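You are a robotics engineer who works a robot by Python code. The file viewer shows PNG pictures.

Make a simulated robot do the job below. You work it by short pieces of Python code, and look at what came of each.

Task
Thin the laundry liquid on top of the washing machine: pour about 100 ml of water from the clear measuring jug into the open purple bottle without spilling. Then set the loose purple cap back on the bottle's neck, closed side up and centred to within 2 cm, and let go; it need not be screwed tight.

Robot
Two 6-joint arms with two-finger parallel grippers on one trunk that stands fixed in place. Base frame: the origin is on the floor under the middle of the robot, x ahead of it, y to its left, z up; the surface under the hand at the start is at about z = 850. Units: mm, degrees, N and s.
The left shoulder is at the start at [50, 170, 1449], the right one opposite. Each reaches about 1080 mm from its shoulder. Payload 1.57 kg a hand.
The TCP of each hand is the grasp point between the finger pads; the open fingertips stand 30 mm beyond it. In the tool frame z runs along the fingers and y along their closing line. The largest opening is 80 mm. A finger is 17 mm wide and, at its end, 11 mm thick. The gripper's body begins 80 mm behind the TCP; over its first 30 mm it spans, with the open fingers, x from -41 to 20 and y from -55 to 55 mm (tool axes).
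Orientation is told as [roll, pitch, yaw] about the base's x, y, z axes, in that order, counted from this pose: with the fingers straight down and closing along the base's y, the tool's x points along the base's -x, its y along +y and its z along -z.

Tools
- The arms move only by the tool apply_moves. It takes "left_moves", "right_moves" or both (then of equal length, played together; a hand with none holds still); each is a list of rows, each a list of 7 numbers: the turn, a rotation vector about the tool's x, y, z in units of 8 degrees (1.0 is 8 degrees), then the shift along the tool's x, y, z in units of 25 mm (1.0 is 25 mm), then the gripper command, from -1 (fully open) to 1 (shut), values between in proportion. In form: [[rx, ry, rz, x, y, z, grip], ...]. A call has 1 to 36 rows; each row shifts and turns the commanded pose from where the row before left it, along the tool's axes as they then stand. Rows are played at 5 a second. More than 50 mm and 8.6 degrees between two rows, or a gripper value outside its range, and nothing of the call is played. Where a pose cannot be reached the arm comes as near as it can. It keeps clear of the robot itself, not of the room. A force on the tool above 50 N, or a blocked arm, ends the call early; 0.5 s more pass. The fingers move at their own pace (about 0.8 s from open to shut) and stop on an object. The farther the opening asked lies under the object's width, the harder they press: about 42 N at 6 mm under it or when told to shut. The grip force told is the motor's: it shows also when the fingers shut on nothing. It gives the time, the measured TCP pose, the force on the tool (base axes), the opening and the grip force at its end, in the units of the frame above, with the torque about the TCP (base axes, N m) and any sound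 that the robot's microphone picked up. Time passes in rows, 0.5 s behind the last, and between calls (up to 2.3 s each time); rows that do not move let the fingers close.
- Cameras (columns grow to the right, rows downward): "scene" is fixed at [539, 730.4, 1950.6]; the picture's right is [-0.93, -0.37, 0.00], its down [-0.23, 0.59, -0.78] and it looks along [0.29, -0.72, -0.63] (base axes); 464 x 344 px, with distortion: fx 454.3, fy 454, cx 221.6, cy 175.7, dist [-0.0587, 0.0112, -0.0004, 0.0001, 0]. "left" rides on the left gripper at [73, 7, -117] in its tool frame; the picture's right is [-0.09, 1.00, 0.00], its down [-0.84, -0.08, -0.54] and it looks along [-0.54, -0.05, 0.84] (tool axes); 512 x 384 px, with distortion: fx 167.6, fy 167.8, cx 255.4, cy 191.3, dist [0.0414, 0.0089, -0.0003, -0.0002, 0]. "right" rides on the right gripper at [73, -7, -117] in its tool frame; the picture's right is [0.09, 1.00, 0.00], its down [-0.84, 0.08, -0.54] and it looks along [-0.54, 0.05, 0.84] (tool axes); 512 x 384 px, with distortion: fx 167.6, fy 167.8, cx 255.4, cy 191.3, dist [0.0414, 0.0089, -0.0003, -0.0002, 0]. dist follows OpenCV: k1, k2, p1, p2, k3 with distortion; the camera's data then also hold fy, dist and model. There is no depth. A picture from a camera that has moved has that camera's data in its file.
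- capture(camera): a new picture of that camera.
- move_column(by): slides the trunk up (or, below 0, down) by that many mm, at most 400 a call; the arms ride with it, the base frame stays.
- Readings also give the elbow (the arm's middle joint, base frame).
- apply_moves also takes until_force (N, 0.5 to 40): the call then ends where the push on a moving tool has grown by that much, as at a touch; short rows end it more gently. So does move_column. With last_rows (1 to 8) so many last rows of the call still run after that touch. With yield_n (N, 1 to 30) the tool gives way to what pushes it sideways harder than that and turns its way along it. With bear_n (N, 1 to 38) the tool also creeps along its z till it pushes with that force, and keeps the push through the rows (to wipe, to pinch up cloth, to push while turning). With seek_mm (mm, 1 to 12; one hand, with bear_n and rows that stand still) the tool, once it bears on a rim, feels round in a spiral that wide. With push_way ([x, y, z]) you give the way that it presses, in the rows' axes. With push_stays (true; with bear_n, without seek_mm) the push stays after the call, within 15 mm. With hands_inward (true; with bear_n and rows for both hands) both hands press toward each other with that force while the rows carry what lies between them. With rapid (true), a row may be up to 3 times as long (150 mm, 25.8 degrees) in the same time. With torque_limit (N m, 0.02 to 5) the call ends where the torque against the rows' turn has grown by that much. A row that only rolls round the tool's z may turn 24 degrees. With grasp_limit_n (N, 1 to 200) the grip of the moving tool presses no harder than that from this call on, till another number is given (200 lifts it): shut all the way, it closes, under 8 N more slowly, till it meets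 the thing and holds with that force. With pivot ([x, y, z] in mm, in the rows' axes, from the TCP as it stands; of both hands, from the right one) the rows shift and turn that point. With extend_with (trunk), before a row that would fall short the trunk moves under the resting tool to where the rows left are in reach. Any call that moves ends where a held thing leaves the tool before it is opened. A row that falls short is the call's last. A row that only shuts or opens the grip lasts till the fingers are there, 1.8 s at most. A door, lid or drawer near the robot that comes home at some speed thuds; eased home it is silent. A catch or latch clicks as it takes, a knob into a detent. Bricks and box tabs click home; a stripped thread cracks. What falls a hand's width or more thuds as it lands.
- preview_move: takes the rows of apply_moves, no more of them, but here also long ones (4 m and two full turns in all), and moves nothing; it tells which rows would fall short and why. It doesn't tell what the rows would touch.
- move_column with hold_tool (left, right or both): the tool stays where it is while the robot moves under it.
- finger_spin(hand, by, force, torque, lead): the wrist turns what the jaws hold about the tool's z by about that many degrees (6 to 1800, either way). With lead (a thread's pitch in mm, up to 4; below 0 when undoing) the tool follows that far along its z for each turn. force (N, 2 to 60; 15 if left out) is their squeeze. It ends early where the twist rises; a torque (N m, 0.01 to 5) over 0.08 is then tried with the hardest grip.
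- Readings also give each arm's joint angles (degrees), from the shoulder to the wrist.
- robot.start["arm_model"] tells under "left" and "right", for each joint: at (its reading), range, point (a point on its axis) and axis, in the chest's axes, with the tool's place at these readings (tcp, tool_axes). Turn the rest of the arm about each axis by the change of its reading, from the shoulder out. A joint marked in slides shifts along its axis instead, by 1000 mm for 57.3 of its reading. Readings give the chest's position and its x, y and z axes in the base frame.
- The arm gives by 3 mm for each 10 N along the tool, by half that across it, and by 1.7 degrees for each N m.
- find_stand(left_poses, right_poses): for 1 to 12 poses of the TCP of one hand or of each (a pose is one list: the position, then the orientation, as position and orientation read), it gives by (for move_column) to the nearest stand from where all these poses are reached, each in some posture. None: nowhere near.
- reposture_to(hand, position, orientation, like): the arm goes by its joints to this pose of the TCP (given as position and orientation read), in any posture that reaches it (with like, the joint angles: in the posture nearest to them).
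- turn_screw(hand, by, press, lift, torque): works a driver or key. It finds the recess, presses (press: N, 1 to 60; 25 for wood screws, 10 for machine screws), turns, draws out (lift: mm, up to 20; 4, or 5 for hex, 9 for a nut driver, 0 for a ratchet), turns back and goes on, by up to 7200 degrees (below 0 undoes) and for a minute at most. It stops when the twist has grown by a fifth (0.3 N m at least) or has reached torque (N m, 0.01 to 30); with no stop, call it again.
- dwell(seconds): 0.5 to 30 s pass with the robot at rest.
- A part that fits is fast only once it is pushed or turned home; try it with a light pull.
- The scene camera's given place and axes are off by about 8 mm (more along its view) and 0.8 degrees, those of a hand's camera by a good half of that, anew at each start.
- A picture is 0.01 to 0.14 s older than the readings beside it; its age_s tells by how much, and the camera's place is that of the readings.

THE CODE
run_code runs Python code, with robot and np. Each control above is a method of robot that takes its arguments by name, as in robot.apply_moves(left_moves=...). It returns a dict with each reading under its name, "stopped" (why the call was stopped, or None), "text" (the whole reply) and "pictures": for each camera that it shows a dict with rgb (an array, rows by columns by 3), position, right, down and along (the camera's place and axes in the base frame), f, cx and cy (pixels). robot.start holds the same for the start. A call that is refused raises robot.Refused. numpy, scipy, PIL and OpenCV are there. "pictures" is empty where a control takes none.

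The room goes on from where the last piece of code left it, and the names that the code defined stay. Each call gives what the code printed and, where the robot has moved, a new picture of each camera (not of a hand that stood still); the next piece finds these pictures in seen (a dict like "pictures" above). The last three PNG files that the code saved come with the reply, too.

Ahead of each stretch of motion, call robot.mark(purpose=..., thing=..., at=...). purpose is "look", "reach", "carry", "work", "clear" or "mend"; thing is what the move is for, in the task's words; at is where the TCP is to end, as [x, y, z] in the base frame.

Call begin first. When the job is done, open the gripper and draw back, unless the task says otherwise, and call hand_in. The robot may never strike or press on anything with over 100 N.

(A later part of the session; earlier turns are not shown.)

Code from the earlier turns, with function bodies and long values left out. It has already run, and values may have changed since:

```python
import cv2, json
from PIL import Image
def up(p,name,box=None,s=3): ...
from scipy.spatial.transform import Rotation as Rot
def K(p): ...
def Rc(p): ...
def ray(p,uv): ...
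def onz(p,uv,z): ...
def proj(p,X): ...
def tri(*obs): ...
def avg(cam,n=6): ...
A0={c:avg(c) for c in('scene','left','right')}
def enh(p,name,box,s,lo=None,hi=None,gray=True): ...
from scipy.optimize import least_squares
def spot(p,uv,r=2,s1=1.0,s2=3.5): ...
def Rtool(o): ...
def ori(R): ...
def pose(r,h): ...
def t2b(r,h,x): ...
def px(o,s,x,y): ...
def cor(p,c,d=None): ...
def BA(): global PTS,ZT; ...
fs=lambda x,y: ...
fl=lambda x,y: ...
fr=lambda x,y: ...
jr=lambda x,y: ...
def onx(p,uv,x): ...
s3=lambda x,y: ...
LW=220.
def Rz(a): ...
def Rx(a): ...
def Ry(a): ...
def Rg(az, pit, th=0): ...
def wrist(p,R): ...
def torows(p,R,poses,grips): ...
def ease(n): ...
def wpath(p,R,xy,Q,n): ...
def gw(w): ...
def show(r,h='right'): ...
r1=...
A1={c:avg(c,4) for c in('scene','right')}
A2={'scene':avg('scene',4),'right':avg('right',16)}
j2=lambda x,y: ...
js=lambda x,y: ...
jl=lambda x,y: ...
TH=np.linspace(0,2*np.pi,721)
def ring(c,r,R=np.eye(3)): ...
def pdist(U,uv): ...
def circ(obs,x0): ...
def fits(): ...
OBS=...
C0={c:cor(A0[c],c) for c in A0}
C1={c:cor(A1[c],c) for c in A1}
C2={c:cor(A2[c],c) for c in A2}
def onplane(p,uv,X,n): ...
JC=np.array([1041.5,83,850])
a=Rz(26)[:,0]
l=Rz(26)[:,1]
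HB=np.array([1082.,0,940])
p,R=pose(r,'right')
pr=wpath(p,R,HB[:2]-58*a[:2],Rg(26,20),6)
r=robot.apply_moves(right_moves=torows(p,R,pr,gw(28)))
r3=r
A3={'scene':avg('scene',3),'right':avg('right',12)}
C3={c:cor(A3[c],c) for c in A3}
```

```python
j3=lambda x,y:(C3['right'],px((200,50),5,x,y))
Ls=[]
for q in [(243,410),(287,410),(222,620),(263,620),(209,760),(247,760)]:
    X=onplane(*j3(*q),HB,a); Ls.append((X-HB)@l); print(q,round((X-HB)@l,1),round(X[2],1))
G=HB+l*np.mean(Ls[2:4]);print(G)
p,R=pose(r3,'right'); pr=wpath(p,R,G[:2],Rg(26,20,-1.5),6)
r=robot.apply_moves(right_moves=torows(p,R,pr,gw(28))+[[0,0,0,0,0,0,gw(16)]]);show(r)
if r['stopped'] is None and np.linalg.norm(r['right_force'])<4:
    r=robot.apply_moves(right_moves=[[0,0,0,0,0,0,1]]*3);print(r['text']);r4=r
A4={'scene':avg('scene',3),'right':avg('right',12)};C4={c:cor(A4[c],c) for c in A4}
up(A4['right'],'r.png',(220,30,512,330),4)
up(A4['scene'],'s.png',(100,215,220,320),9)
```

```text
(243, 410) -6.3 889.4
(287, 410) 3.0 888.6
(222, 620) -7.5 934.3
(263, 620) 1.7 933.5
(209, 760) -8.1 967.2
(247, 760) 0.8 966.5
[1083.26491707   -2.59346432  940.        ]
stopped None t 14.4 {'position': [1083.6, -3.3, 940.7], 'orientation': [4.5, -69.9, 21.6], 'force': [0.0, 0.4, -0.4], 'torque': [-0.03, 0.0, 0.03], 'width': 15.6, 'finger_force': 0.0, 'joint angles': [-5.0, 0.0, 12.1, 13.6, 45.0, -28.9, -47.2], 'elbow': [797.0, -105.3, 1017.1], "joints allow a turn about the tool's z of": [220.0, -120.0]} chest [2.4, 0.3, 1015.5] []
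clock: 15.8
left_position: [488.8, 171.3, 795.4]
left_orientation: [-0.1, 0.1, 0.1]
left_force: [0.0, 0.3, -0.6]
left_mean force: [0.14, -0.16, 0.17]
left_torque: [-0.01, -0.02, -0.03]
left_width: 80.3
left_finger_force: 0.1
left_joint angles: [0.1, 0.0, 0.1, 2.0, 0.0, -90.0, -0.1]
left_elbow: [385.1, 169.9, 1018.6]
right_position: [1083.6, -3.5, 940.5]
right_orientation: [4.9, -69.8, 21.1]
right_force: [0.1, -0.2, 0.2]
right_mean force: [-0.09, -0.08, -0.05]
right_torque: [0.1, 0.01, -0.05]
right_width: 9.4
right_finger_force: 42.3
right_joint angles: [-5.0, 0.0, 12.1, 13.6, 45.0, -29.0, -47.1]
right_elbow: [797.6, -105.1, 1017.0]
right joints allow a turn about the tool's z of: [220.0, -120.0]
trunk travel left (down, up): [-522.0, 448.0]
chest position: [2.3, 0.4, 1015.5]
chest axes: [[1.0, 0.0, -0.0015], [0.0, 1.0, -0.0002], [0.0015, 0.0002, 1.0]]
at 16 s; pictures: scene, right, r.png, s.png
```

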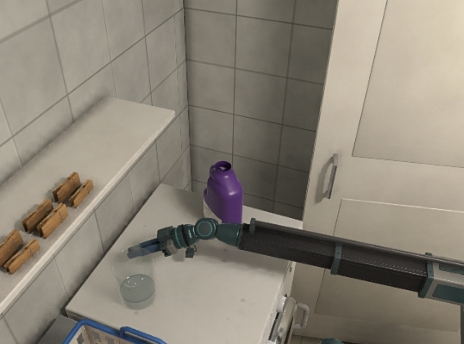

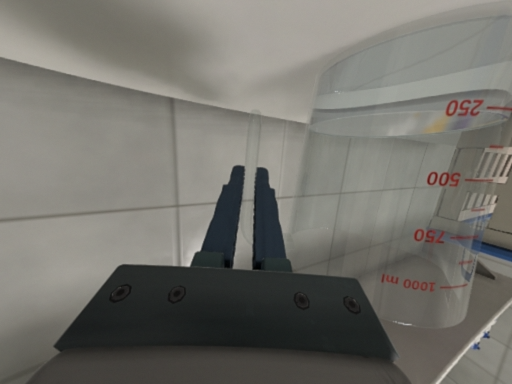

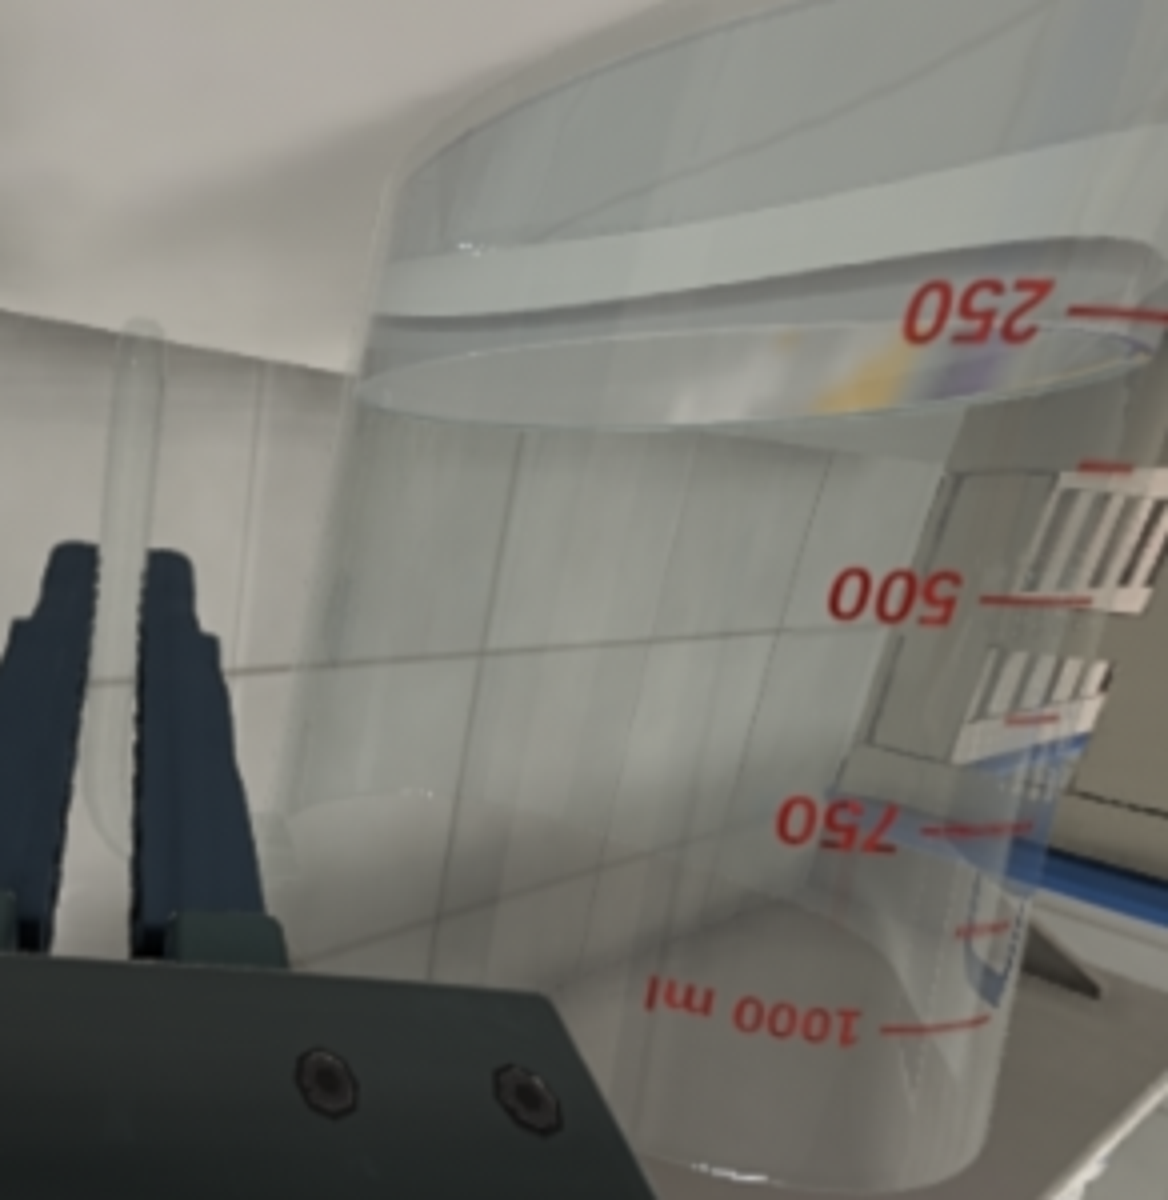

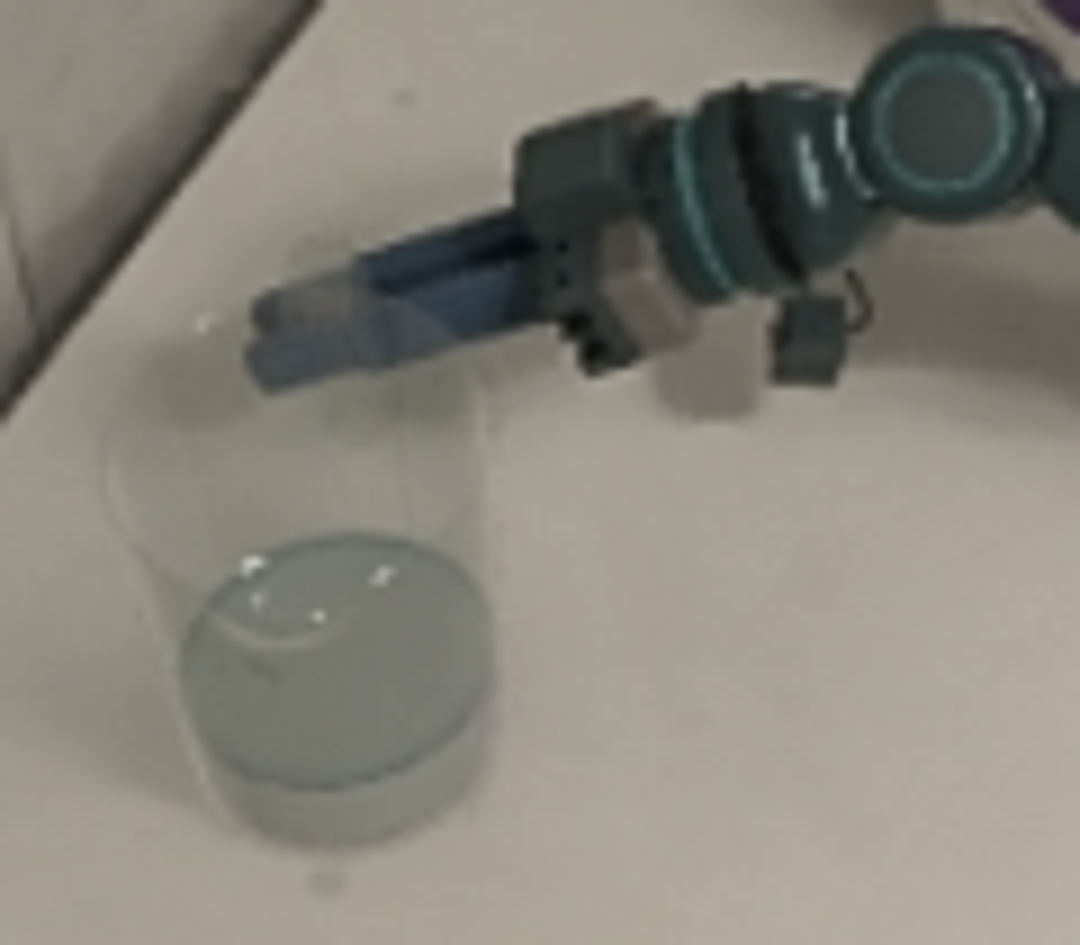

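```python
robot.mark(purpose='carry',thing='clear measuring jug',at=[965,-385,1260])
r=robot.move_column(by=150);show(r)
r5=r=robot.dwell(seconds=2);show(r)
A5={'scene':avg('scene',3),'right':avg('right',12)};C5={c:cor(A5[c],c) for c in A5}
up(A5['right'],'r.png',(220,30,512,330),4)
up(A5['scene'],'s.png',(85,170,205,290),9)
```

```text
stopped None t 18.1 {'position': [1082.1, -3.6, 1089.2], 'orientation': [4.7, -70.1, 21.4], 'force': [0.1, 0.4, -3.6], 'torque': [-0.3, -0.17, 0.01], 'width': 9.4, 'finger_force': 42.2, 'joint angles': [-5.0, 0.0, 12.1, 13.6, 45.4, -28.8, -47.5], 'elbow': [794.6, -105.4, 1168.0]} chest [2.5, 0.6, 1166.7] []
stopped None t 20.1 {'position': [1081.7, -4.0, 1089.3], 'orientation': [4.5, -70.1, 21.3], 'force': [-0.5, 0.0, -4.6], 'mean force': [-0.15, 0.07, -4.25], 'torque': [-0.34, -0.18, -0.01], 'width': 9.4, 'finger_force': 42.1, 'joint angles': [-5.0, 0.0, 12.1, 13.6, 45.4, -28.8, -47.6], 'elbow': [794.6, -105.4, 1168.0]} chest [2.4, 0.6, 1166.8] []
at 20 s; pictures: scene, right, left, r.png, s.png
```

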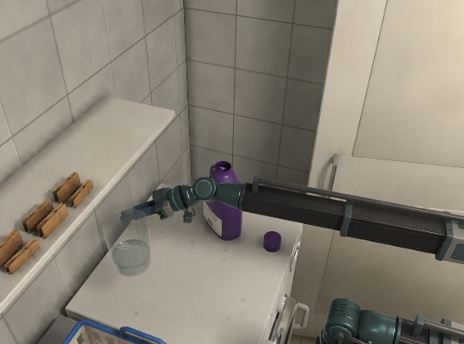

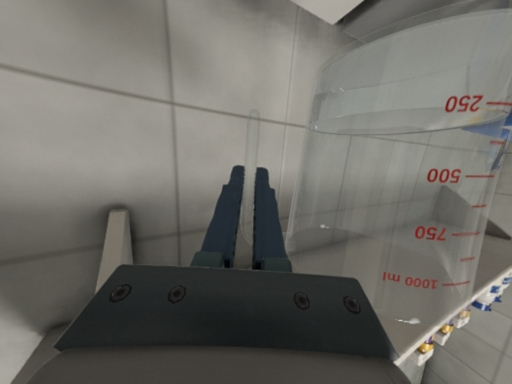

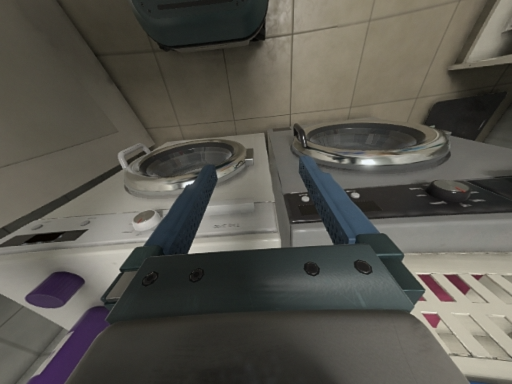

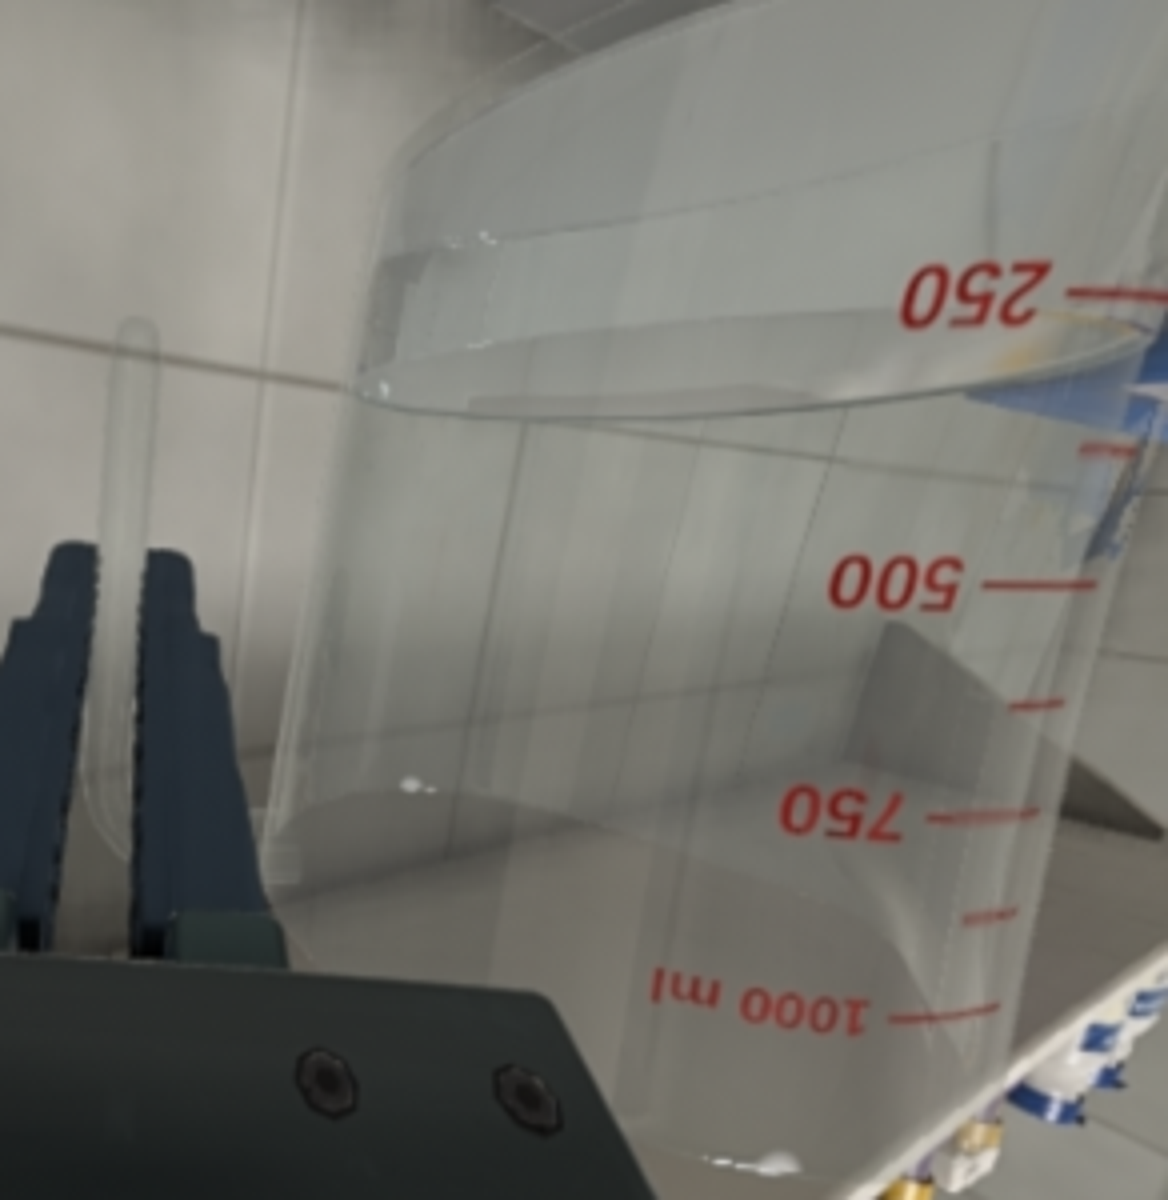

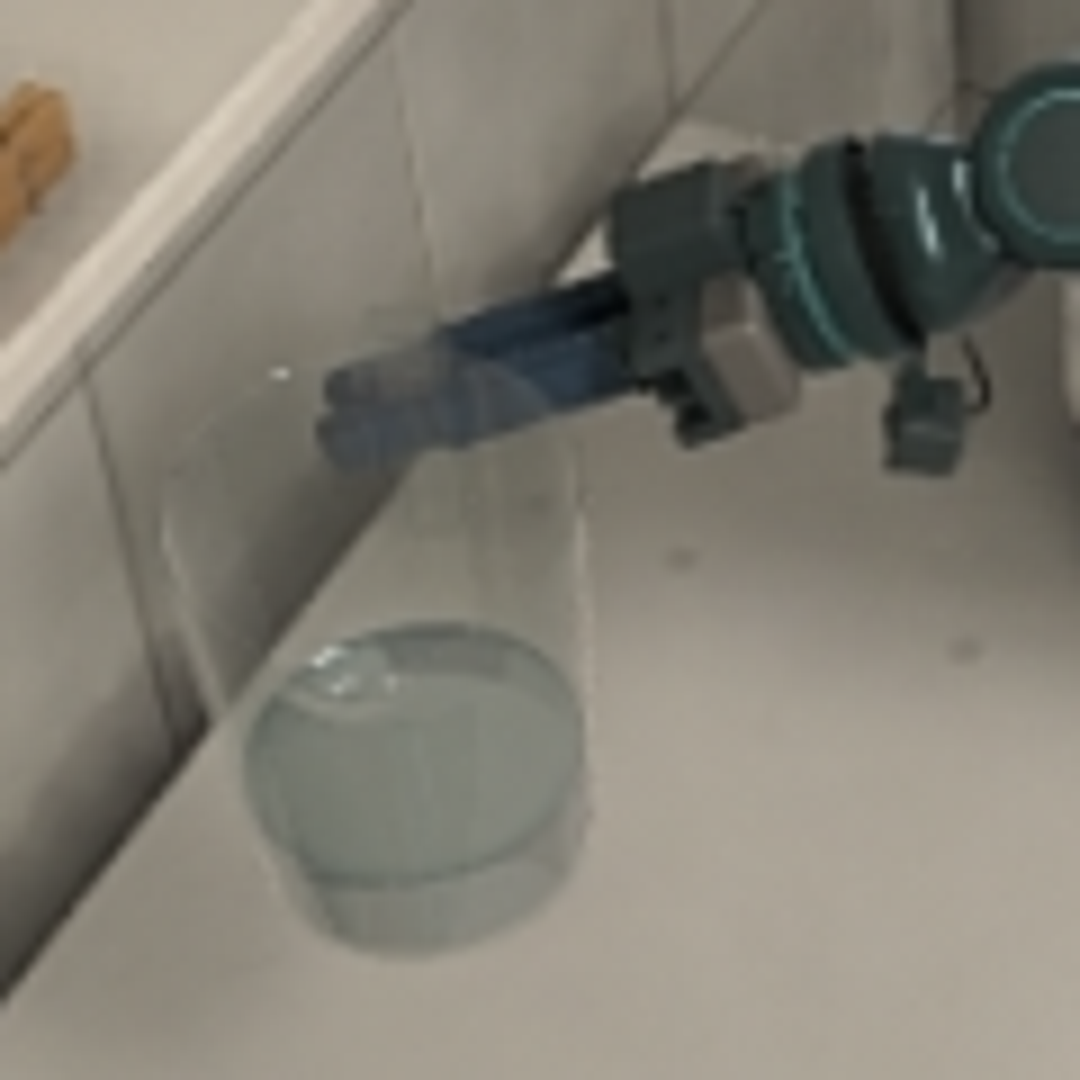

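```python
J0=np.array([1040.6,84.5,851.]);RJ0=Rz(26)   # jug frame: x approach, y spout, z up
def rout(z): return 50.0+(58.3-50.0)*z/145
def oncone(p,uv,J=J0,RJ=RJ0):
    o,d=ray(p,uv);t=np.arange(50,500,.05);X=(o+t[:,None]*d-J)@RJ;f=np.hypot(X[:,0],X[:,1])-rout(X[:,2]);return X[np.argmax(f<0)]
m3=[(898,412),(858,613),(825,780),(797,931),(803,408),(760,604),(729,772),(641,910)]
m2=[(689,327),(659,507),(634,661),(612,800),(603,321),(574,499),(551,654),None]
m4=[(1068,312),(979,600),(921,831),(881,1030),(907,311),(829,593),(778,820),(650,992)]
m5=[(1066,293),(981,584),(926,818),(888,1019),(905,296),(830,580),(781,809),(657,983)]
MK=np.array([oncone(*j3(*q)) for q in m3]);print(MK.round(1))
print(np.array([oncone(*j2(*q)) for q in m2 if q]).round(1))
print('inner floor',oncone(*j3(830,181)),'water near',oncone(*j3(700,405)),'base',oncone(*j3(850,150)),'rim',oncone(*j2(650,923)))
pG,RG=pose(r4,'right')
def jugfit(Cp,r,uvs,idx=None):
    p,R=pose(r,'right');hb=RJ0.T@(pG-J0);Rt=RG.T@RJ0;M=MK if idx is None else MK[idx]
    def mk(x):
        RJ=R@Rt@Rot.from_rotvec(np.radians(x[:3])).as_matrix(); return p-RJ@(hb-x[3:]),RJ
    def res(x):
        J,RJ=mk(x); return np.r_[(proj(Cp,J+M@RJ.T)-uvs).ravel()/.7,x[:3]/3,x[3:]/1.5]
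    s=least_squares(res,np.zeros(6));print('fit',s.x.round(2),np.abs(s.fun[:-6]).max().round(2));return mk(s.x)
J4,RJ4=jugfit(C4['right'],r4,np.array([px((220,30),4,*q) for q in m4]));print(J4,RJ4[:,2])
J5,RJ5=jugfit(C5['right'],r5,np.array([px((220,30),4,*q) for q in m5]));print(J5,RJ5[:,2])
LIP=np.array([0,76,145.])
print('lip px A4',(proj(C4['right'],J4+RJ4@LIP)+.5-[220,30])*4,'A3',(proj(C3['right'],J0+RJ0@LIP)+.5-[200,50])*5,'A2',(proj(C2['right'],J0+RJ0@LIP)+.5-[235,60])*7)
enh(A5['right'],'r.png',(380,200,512,340),7,75,135)
enh(A3['right'],'l.png',(330,190,410,275),11,75,145)
```

```text
[[-52.    1.4  36.2]
 [-53.8   2.1  67. ]
 [-55.4   2.4  94.8]
 [-56.9   2.7 121.7]
 [-50.6 -12.3  36.4]
 [-52.2 -12.9  66.9]
 [-53.9 -12.9  95.1]
 [-52.4 -22.3 122.1]]
[[-51.9   4.1  37. ]
 [-53.7   4.1  67.5]
 [-55.3   4.2  95.2]
 [-56.8   4.2 121.4]
 [-50.9 -11.1  37. ]
 [-52.6 -11.4  67.2]
 [-54.2 -11.4  95.2]]
inner floor [-47.97011694 -14.9319382    4.78905329] water near [-45.24790182 -25.70307035  36.34702153] base [-48.20978784 -13.28144922   0.83403504] rim [-55.85167704  16.64550447 145.10174392]
fit [-0.04 -0.52 -0.12 -0.8  -1.32 -0.4 ] 1.4
[1041.40805095   83.35767679  850.53750205] [-0.00849232 -0.00339768  0.99995817]
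fit [-0.67 -0.63 -0.39  0.82 -3.18  0.94] 1.04
[1043.51870513   81.35279679  999.40086636] [-0.0207155   0.00613123  0.99976661]
lip px A4 [[897.18382645 937.34331491]] A3 [[922.34564777 928.5474555 ]] A2 [[783.67984582 890.93720402]]
at 20 s; pictures: r.png, l.png
```

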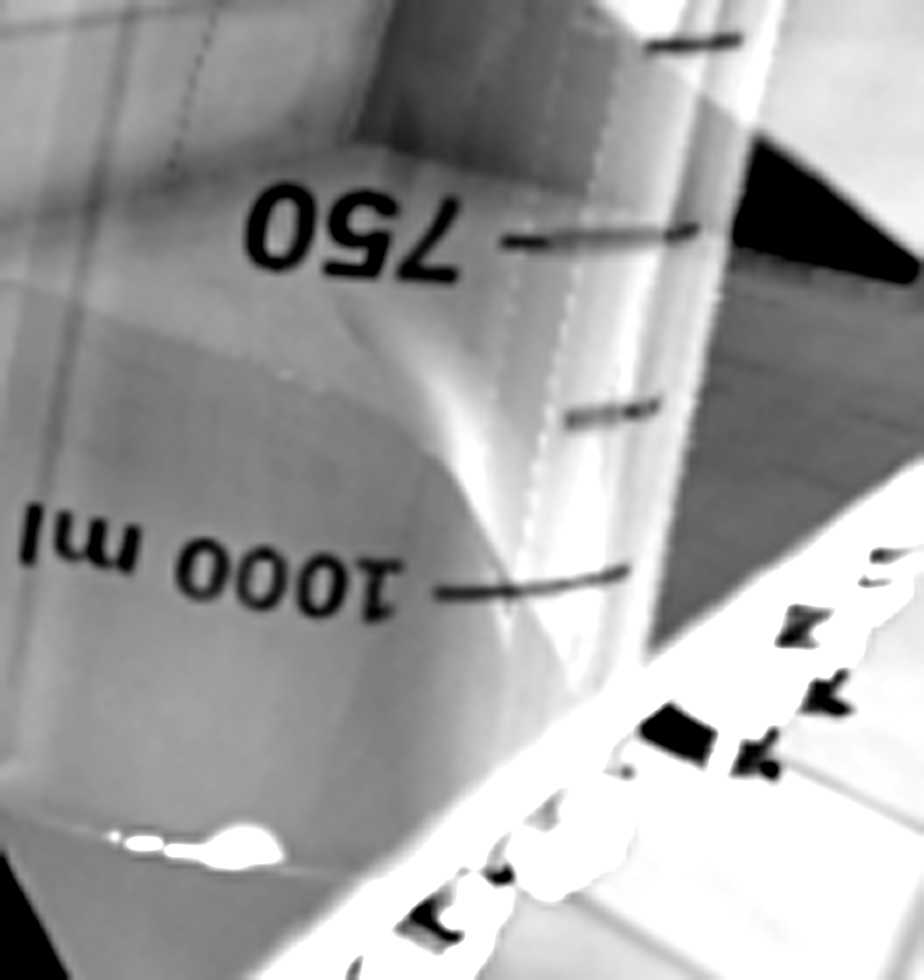

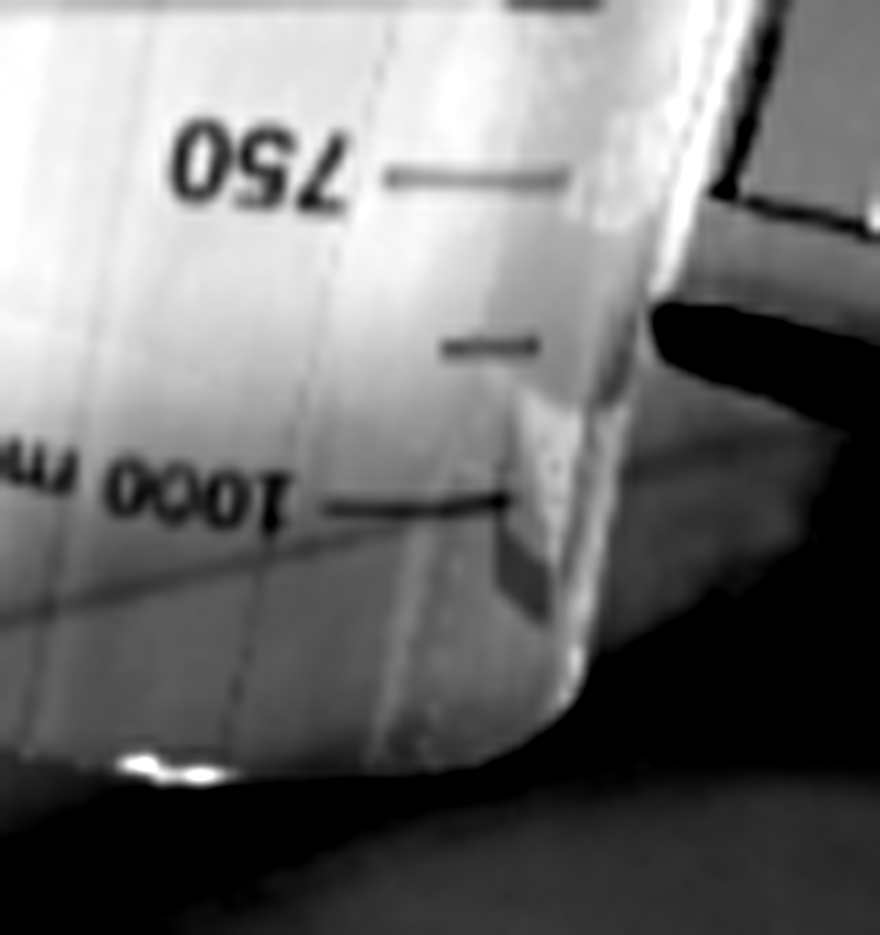

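```python
def over(p,box,s,lo,hi,curves=(),pts=(),gray=True):
    a=enh(p,None,box,s,lo,hi,gray)
    if a.ndim==2:a=np.dstack([a]*3)
    a=np.ascontiguousarray(a);f=lambda X:(proj(p,X)+.5-box[:2])*s
    for c in curves:
        for u in f(c)[::8]:
            if np.abs(u).max()<5000: cv2.circle(a,tuple(int(v) for v in u),1,(255,60,0),-1)
    for X in pts: cv2.circle(a,tuple(int(v) for v in f(X)[0]),3,(0,255,0),-1)
    return a
def jugc(J,RJ): return [ring(J+RJ@[0,0,145],58.3,RJ),ring(J,50,RJ)],[J+RJ@[0,y,145] for y in(58,67,76)]
im1=over(C0['left'],(220,185,275,245),12,120,175,*jugc(J0,RJ0))
im2=over(C2['right'],(305,145,360,205),12,100,160,*jugc(J0,RJ0))
Image.fromarray(np.hstack([im1,im2])).save('l.png')
Image.fromarray(over(C5['right'],(280,200,512,340),5,75,135,*jugc(J5,RJ5))).save('r.png')
Image.fromarray(np.hstack([over(C1['scene'],(105,235,165,315),11,95,165,*jugc(J0,RJ0)),over(C5['scene'],(98,200,158,280),11,85,145,*jugc(J5,RJ5))])).save('s.png')
```

```text
at 20 s; pictures: l.png, r.png, s.png
```

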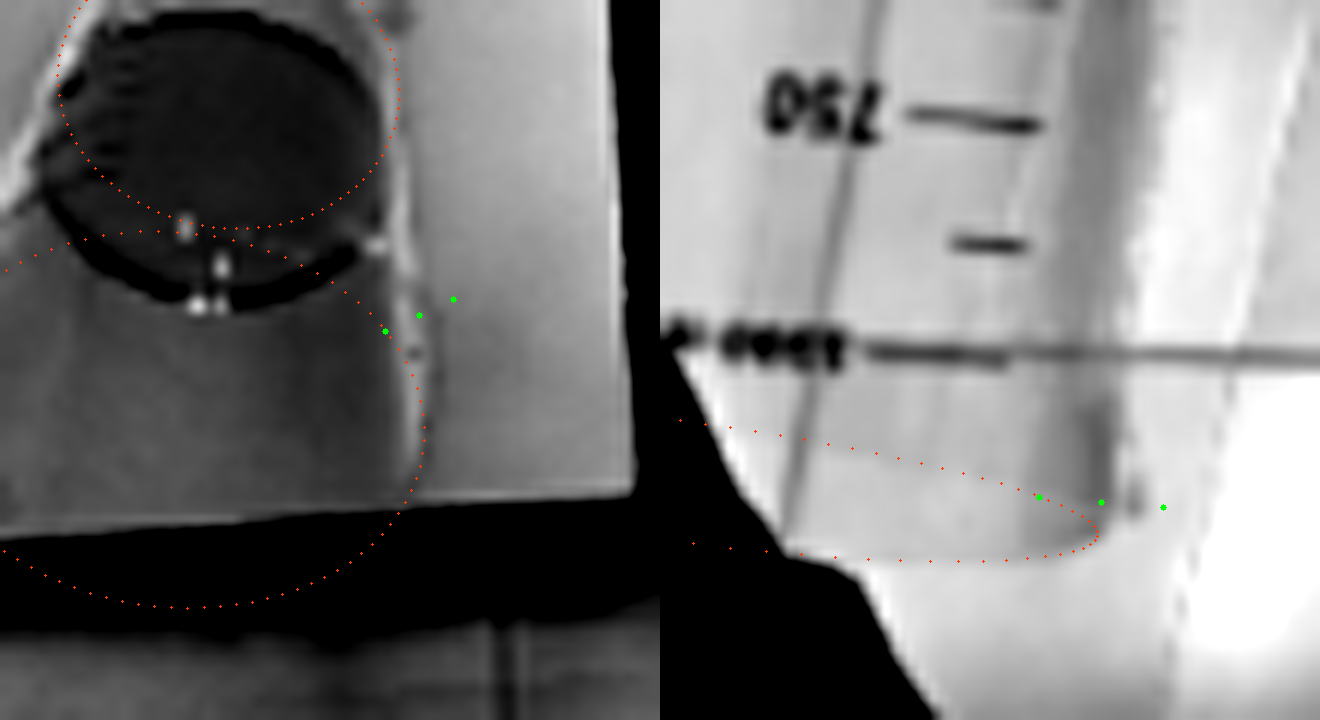

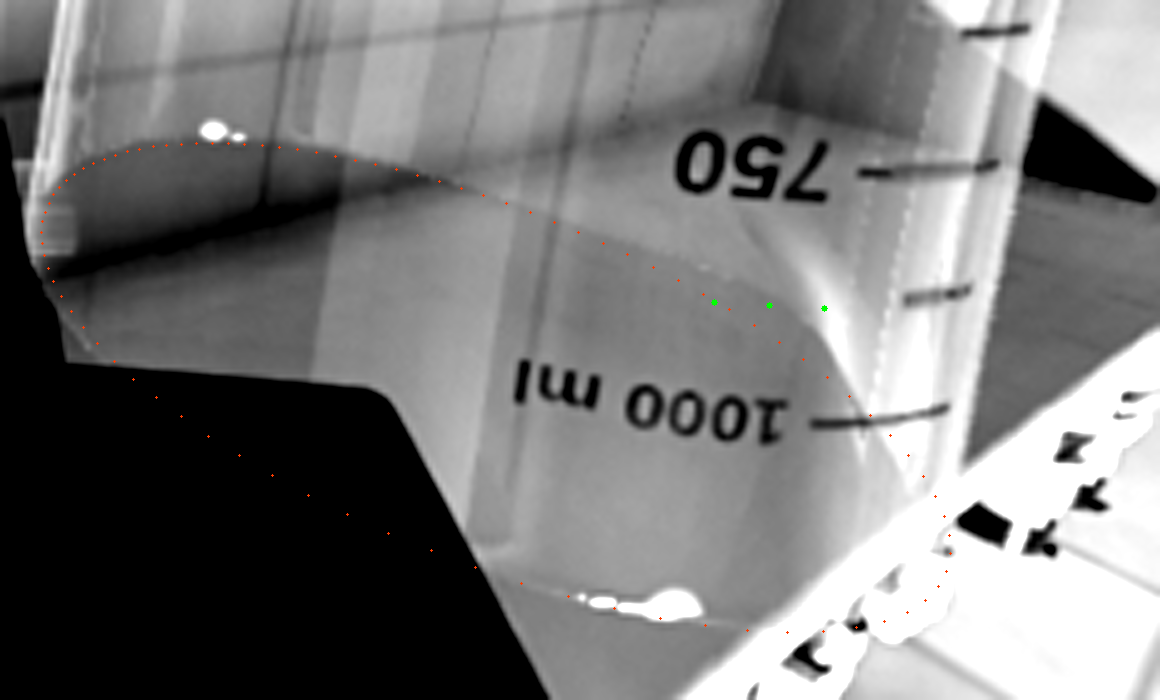

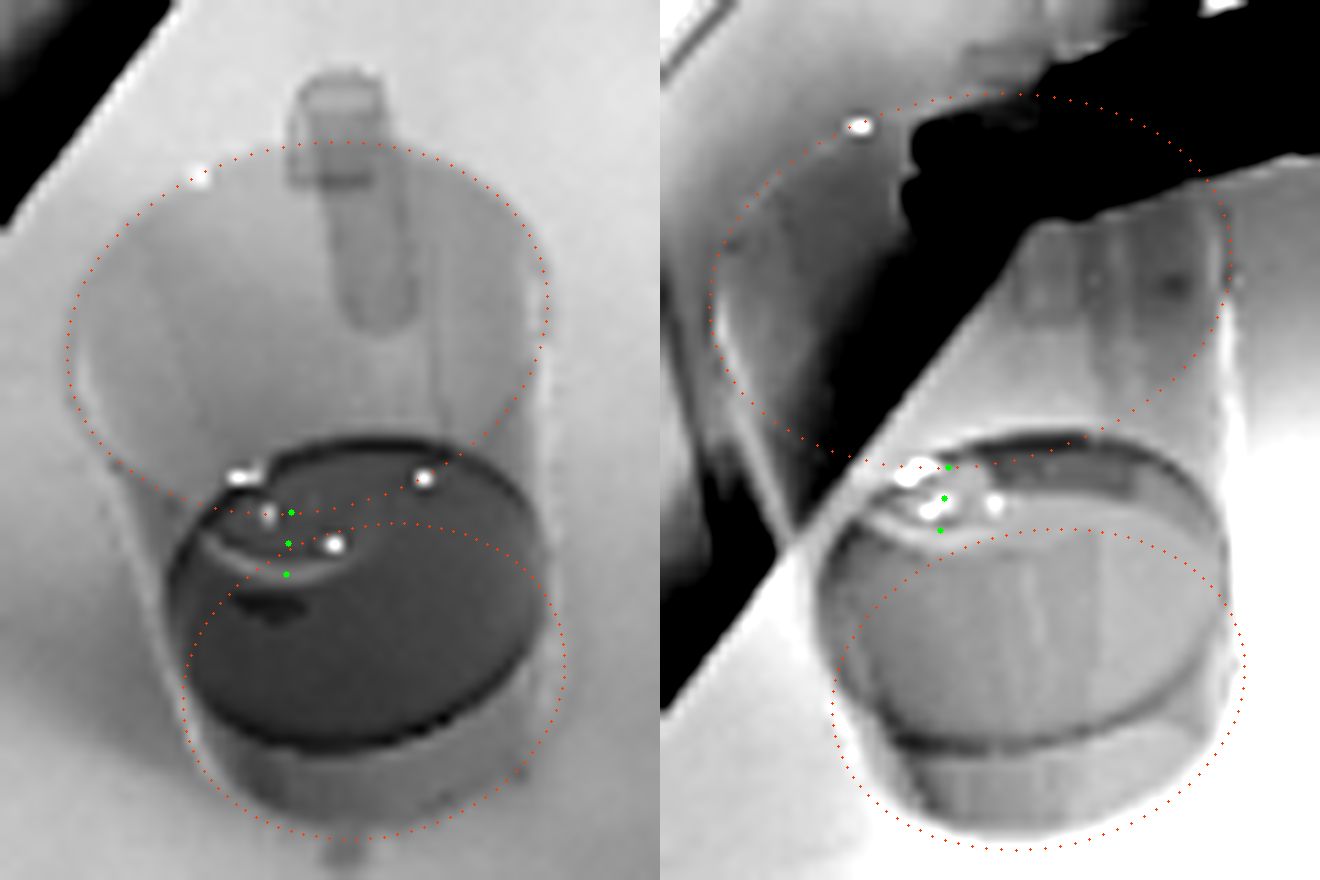

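```python
LIP=np.array([0,69.,145.])
gx=np.arange(-59.5,60,1.);gz=np.arange(5,145,1.)
VX=np.stack(np.meshgrid(gx,gx,gz,indexing='ij'),-1).reshape(-1,3);VX=VX[np.hypot(VX[:,0],VX[:,1])<rout(VX[:,2])-1.5]
def vol(upj,pt): return ((VX-pt)@upj<0).sum()/1000
for th in range(56,82,2):
    u=np.array([0,-np.sin(np.radians(th)),np.cos(np.radians(th))]);print(th,round(vol(u,[0,68.5,145])),round(vol(u,[0,56.8,145])),end=' | ')
M=np.array([923.5,-280.3,1100.3])
def setjug(r,J,RJ):
    global Jt,RJt
    p,R=pose(r,'right');Jt=R.T@(J-p);RJt=R.T@RJ
setjug(r5,J5,RJ5)
def jugpose(p,R): return p+R@Jt,R@RJt
def jstate(p,R):
    J,RJ=jugpose(p,R);x=RJ[:,0];az=np.degrees(np.arctan2(x[1],x[0]));Q=Rz(-az)@RJ
    return J+RJ@LIP,az,np.degrees(np.arctan2(Q[1,2],Q[2,2])),np.degrees(np.arcsin(x[2]))
def jtool(xy,az,th,wz,side=0):
    R=Rz(az)@Ry(-side)@Rx(-th)@RJt.T;lt=R@(Jt+RJt@LIP)
    return np.array([xy[0]-lt[0],xy[1]-lt[1],wz+LW*R[2,2]]),R
print();print(jstate(*pose(r5,'right')),wrist(*pose(r5,'right')))
for th in (0,20,40,55,62,66,70,74,78):
    p,R=jtool(M[:2]-7*l[:2],26,th,1280);J,RJ=jugpose(p,R);print(th,p.round(0),wrist(p,R).round(0),'lip',(J+RJ@LIP).round(0),'corner',(J+RJ@[0,50,0]).round(0),robot.find_stand(right_poses=[[*p,*ori(R)]])['text'][:70])
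```

```text
56 347 480 | 58 302 434 | 60 261 390 | 62 221 347 | 64 184 306 | 66 149 266 | 68 118 229 | 70 90 193 | 72 64 160 | 74 42 129 | 76 24 100 | 78 11 74 | 80 2 50 | 
(array([1010.88741926,  144.54926476, 1143.37102166]), np.float64(25.444647654506372), np.float64(0.8272972785168576), np.float64(0.9209875148354744)) [ 895.83140693  -94.99366151 1163.9526602 ]
0 [ 998. -434. 1202.] [ 814. -527. 1280.] lip [ 927. -287. 1259.] corner [ 935. -304. 1114.] by: None
20 [1002. -443. 1206.] [ 807. -512. 1280.] lip [ 927. -287. 1203.] corner [ 956. -347. 1073.] by: None
40 [ 997. -432. 1218.] [ 791. -480. 1280.] lip [ 927. -287. 1156.] corner [ 974. -383. 1057.] by: None
55 [ 987. -413. 1232.] [ 775. -447. 1280.] lip [ 927. -287. 1131.] corner [ 983. -403. 1063.] by: None
62 [ 981. -401. 1240.] [ 767. -431. 1280.] lip [ 927. -287. 1122.] corner [ 987. -410. 1071.] by: None
66 [ 978. -393. 1245.] [ 762. -421. 1280.] lip [ 927. -287. 1119.] corner [ 988. -413. 1077.] by: None
70 [ 974. -385. 1250.] [ 757. -410. 1280.] lip [ 927. -287. 1116.] corner [ 989. -415. 1084.] by: None
74 [ 969. -376. 1255.] [ 752. -400. 1280.] lip [ 927. -287. 1113.] corner [ 990. -417. 1092.] by: None
78 [ 965. -367. 1260.] [ 747. -389. 1280.] lip [ 927. -287. 1112.] corner [ 990. -418. 1100.] by: None
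at 20 s; pictures: scene
```

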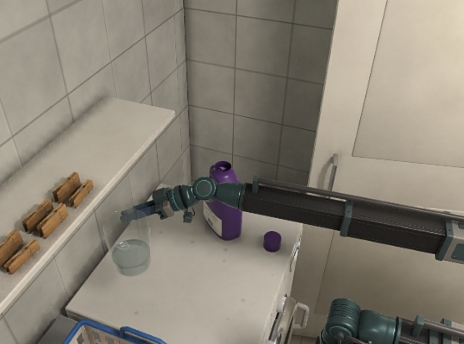

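```python
print('cupboard foot',onz(C0['scene'],px((0,0),3,900,1003),0),onz(C0['right'],(200,32),0),'handle',tri((C1['scene'],(330,197)),(cor(r1['pictures']['left'],'left'),(28,184))) if 'left' in r1['pictures'] else None)
p,R=pose(r5,'right'); pr=wpath(p,R,[955,-80],R,7)
r=robot.apply_moves(right_moves=torows(p,R,pr,1));show(r)
if r['stopped'] is None:
    r=robot.move_column(by=146);show(r);r6=r
p,R=pose(r6,'right');w0=wrist(p,R);L0,az0,th0,sd0=jstate(p,R);print(w0,L0,az0,th0,sd0)
TGT=M[:2]-6*l[:2]
n=20;pr=[]
sm=lambda t:(lambda u:u*u*(3-2*u))(np.clip(t,0,1))
pE,RE=jtool(TGT,26,50,w0[2]);wE=wrist(pE,RE)
for i in range(1,n+1):
    t=i/n;s=sm(t/.9);u=sm((t-.35)/.65)
    _,Q=jtool(TGT,az0+(26-az0)*s,th0+(50-th0)*u,0,sd0*(1-s));pr.append((w0+(wE-w0)*s+LW*Q[:,2],Q))
from scipy.spatial import cKDTree
bd=Rz(-40);BP=np.vstack([ring(M,25)[::10]]+[(np.c_[k*82*np.cos(TH),k*48*np.sin(TH),0*TH]@bd.T+[M[0],M[1],1066])[::10] for k in(.5,.75,1)]);BT=cKDTree(BP)
JP=np.vstack([ring([0,0,z],rout(z))[::10] for z in range(0,146,5)]+[ring([0,0,0],k)[::10] for k in(10,20,30,40)]+[[[0,70,145]]])
def clear(p,R):
    J,RJ=jugpose(p,R);return BT.query(J+JP@RJ.T)[0].min()
print([round(clear(*q)) for q in pr]);print([q[0].round(0) for q in pr[::3]])
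rows=torows(p,R,pr,1);print(robot.preview_move(right_moves=rows)['text'])
```

```text
cupboard foot [ 608.32544702 -512.53527348    0.        ] [ 531.04740059 -508.8851281     0.        ] handle None
stopped None t 21.9 {'position': [956.2, -81.1, 1090.0], 'orientation': [4.7, -70.0, 21.5], 'force': [-0.3, -0.1, -3.8], 'torque': [-0.33, -0.14, 0.0], 'width': 9.4, 'finger_force': 42.3, 'joint angles': [0.2, 0.0, 8.4, 9.9, 51.2, -32.7, -54.3], 'elbow': [670.0, -174.0, 1166.4], "joints allow a turn about the tool's z of": [220.0, -110.0]} chest [2.2, 0.4, 1166.8] []
stopped None t 24.1 {'position': [956.8, -81.8, 1236.4], 'orientation': [4.8, -70.1, 21.4], 'force': [0.8, -0.4, -4.4], 'torque': [-0.36, -0.16, 0.01], 'width': 9.4, 'finger_force': 42.0, 'joint angles': [0.2, 0.0, 8.4, 9.8, 51.2, -32.7, -54.3], 'elbow': [670.4, -172.9, 1312.5]} chest [1.4, 0.4, 1312.3] []
[ 771.59118217 -174.15485343 1311.02087407] [ 885.03385382   66.18386148 1290.76338877] 25.825090428661674 0.7254440745042384 0.9286169856293623
[187, 180, 170, 157, 142, 126, 110, 94, 72, 47, 33, 20, 2, 1, 12, 23, 34, 45, 50, 52]
[array([ 957.,  -84., 1236.]), array([ 958., -118., 1236.]), array([ 959., -177., 1235.]), array([ 965., -255., 1235.]), array([ 976., -338., 1238.]), array([ 985., -400., 1248.]), array([ 990., -419., 1257.])]
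every row is in reach
at 24 s; pictures: scene, right, left
```

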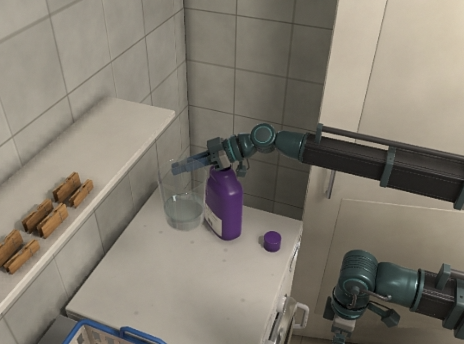

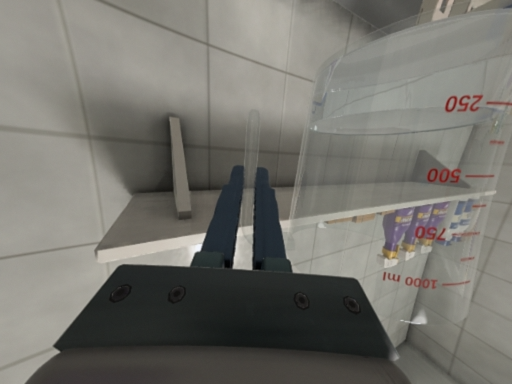

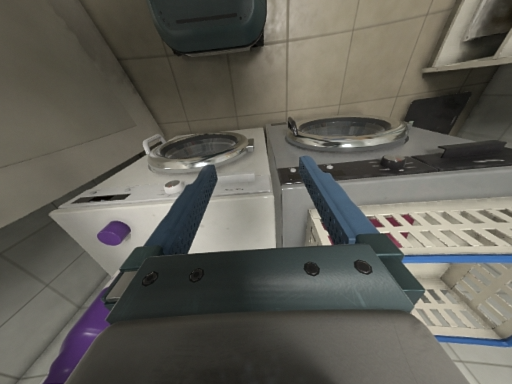

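```python
A6={c:avg(c,4) for c in('scene','left','right')};C6={c:cor(A6[c],c) for c in A6}
def ony(p,uv,y):
    o,d=ray(p,uv); return o+d*(y-o[1])/d[1]
for y in(-470,-490,-510):
    print(y,'edge',ony(C0['scene'],(338,0),y).round(0),ony(C0['scene'],(311,165),y).round(0),'R',ony(C0['right'],(0,19),y).round(0),ony(C0['right'],(150,56),y).round(0))
for y in(-440,-460,-480):print('handle',ony(C6['scene'],(335,155),y).round(0),ony(C6['scene'],(329,197),y).round(0),ony(C6['left'],(5,150),y).round(0))
up(A6['scene'],'s.png',(140,100,380,280),5);up(A6['left'],'l.png',(0,0,256,384),3)
```

```text
-470 edge [ 684. -470. 1574.] [ 684. -470. 1036.] R [ 704. -470. 1044.] [ 698. -470.  723.]
-490 edge [ 686. -490. 1567.] [ 687. -490. 1020.] R [ 703. -490. 1024.] [ 697. -490.  681.]
-510 edge [ 689. -510. 1561.] [ 689. -510. 1005.] R [ 702. -510. 1004.] [ 695. -510.  640.]
handle [ 613. -440. 1118.] [ 604. -440.  946.] [ 520. -440.  783.]
handle [ 614. -460. 1103.] [ 606. -460.  928.] [ 524. -460.  769.]
handle [ 616. -480. 1089.] [ 607. -480.  911.] [ 527. -480.  755.]
at 24 s; pictures: s.png, l.png
```

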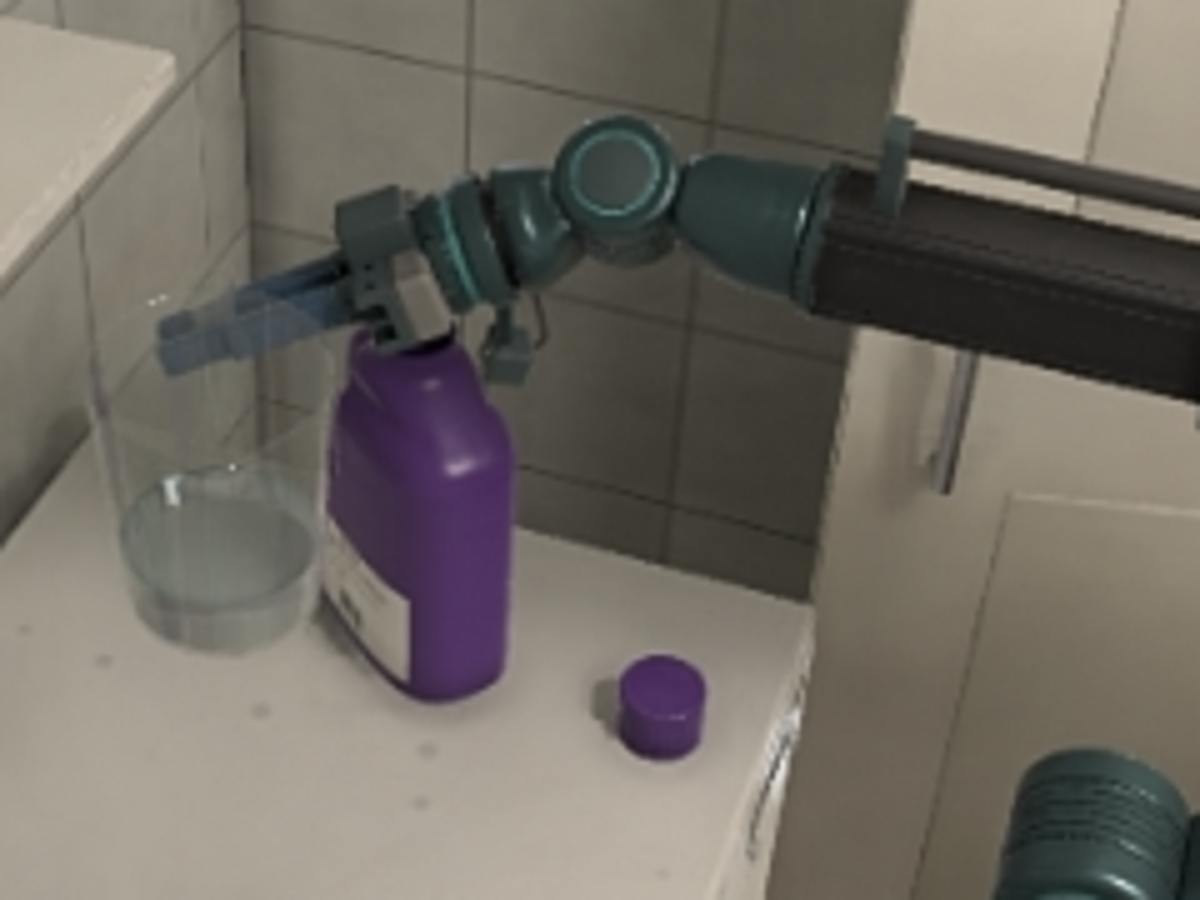

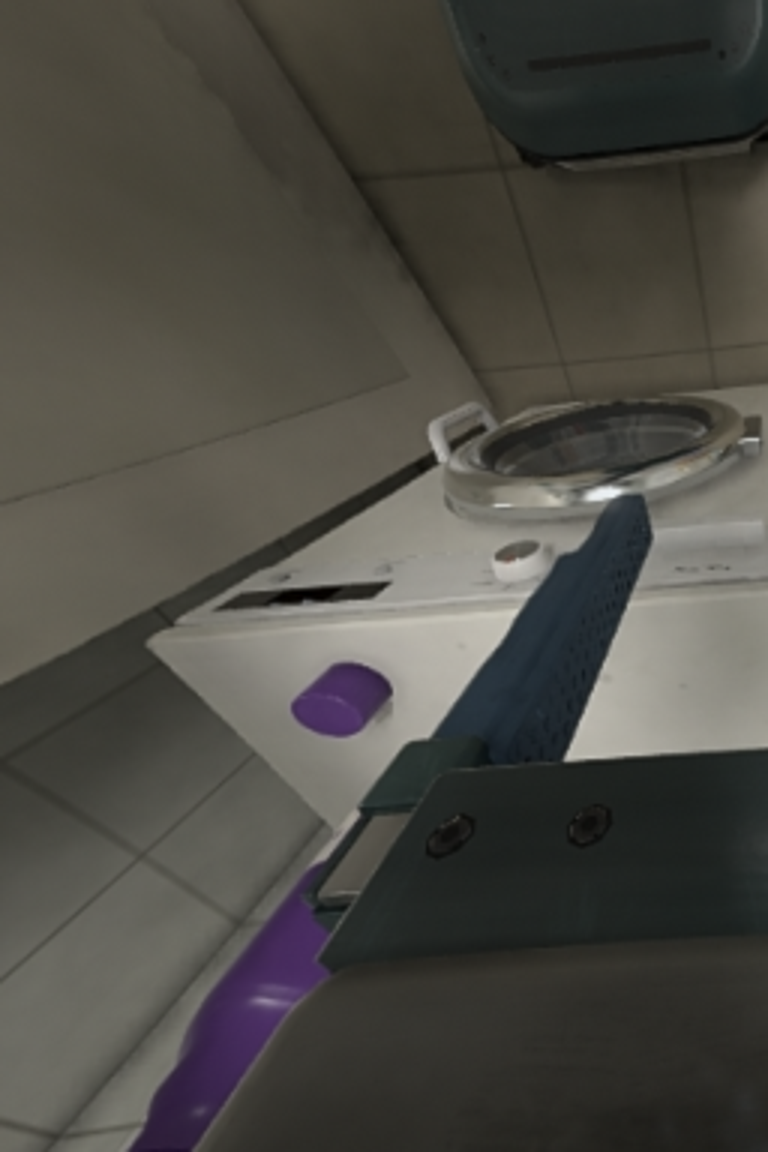

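```python
r=robot.move_column(by=40);r6=r
p,R=pose(r6,'right');w0=wrist(p,R);L0,az0,th0,sd0=jstate(p,R)
AZP=18;lp=Rz(AZP)[:,1];ap=Rz(AZP)[:,0]
TGT=M[:2]-6*lp[:2]
n=18;pr=[]
pE,RE=jtool(TGT,AZP,52,w0[2]);wE=wrist(pE,RE)
for s in ease(n):
    _,Q=jtool(TGT,az0+(AZP-az0)*s,th0+(52-th0)*s,0,sd0*(1-s));pr.append((w0+(wE-w0)*s+LW*Q[:,2],Q))
cl=[round(clear(*q)) for q in pr];print(cl,wE,'arm y at cupboard',-170+(wE[1]+170)*645/(wE[0]-50))
rows=torows(p,R,pr,1);pv=robot.preview_move(right_moves=rows)['text'];print(pv)
if min(cl)>20 and 'every row' in pv:
    r=robot.apply_moves(right_moves=rows);show(r);r7=r
    A7={'scene':avg('scene',3),'right':avg('right',12)};C7={c:cor(A7[c],c) for c in A7}
    print(jstate(*pose(r,'right')))
    cv,pt=jugc(*jugpose(*pose(r,'right')))
    Image.fromarray(over(C7['right'],(220,30,512,330),4,0,200,cv+[ring(M,24.8)],pt,False)).save('r.png')
    Image.fromarray(over(C7['scene'],(160,70,280,200),8,0,200,cv+[ring(M,24.8)],pt,False)).save('s.png')
```

```text
[206, 197, 183, 166, 147, 127, 103, 82, 65, 47, 32, 29, 36, 54, 69, 79, 85, 87] [ 755.5805209  -431.59970608 1351.12087407] arm y at cupboard -409.1389861620137
every row is in reach
stopped None t 30.0 {'position': [968.5, -422.0, 1300.4], 'orientation': [-73.5, -37.5, 81.6], 'force': [0.4, -0.2, -5.1], 'torque': [-0.14, -0.02, 0.0], 'width': 9.5, 'finger_force': 42.0, 'joint angles': [20.3, 0.0, 9.3, 10.6, 58.5, -25.5, -112.4], 'elbow': [657.6, -393.5, 1354.8], "joints allow a turn about the tool's z of": [280.0, -60.0]} chest [2.0, 0.5, 1352.7] []
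(array([ 925.14720687, -283.1153513 , 1206.39696431]), np.float64(17.85210813538521), np.float64(51.88431494844875), np.float64(0.34336753913566515))
at 31 s; pictures: scene, right, left, r.png, s.png
```

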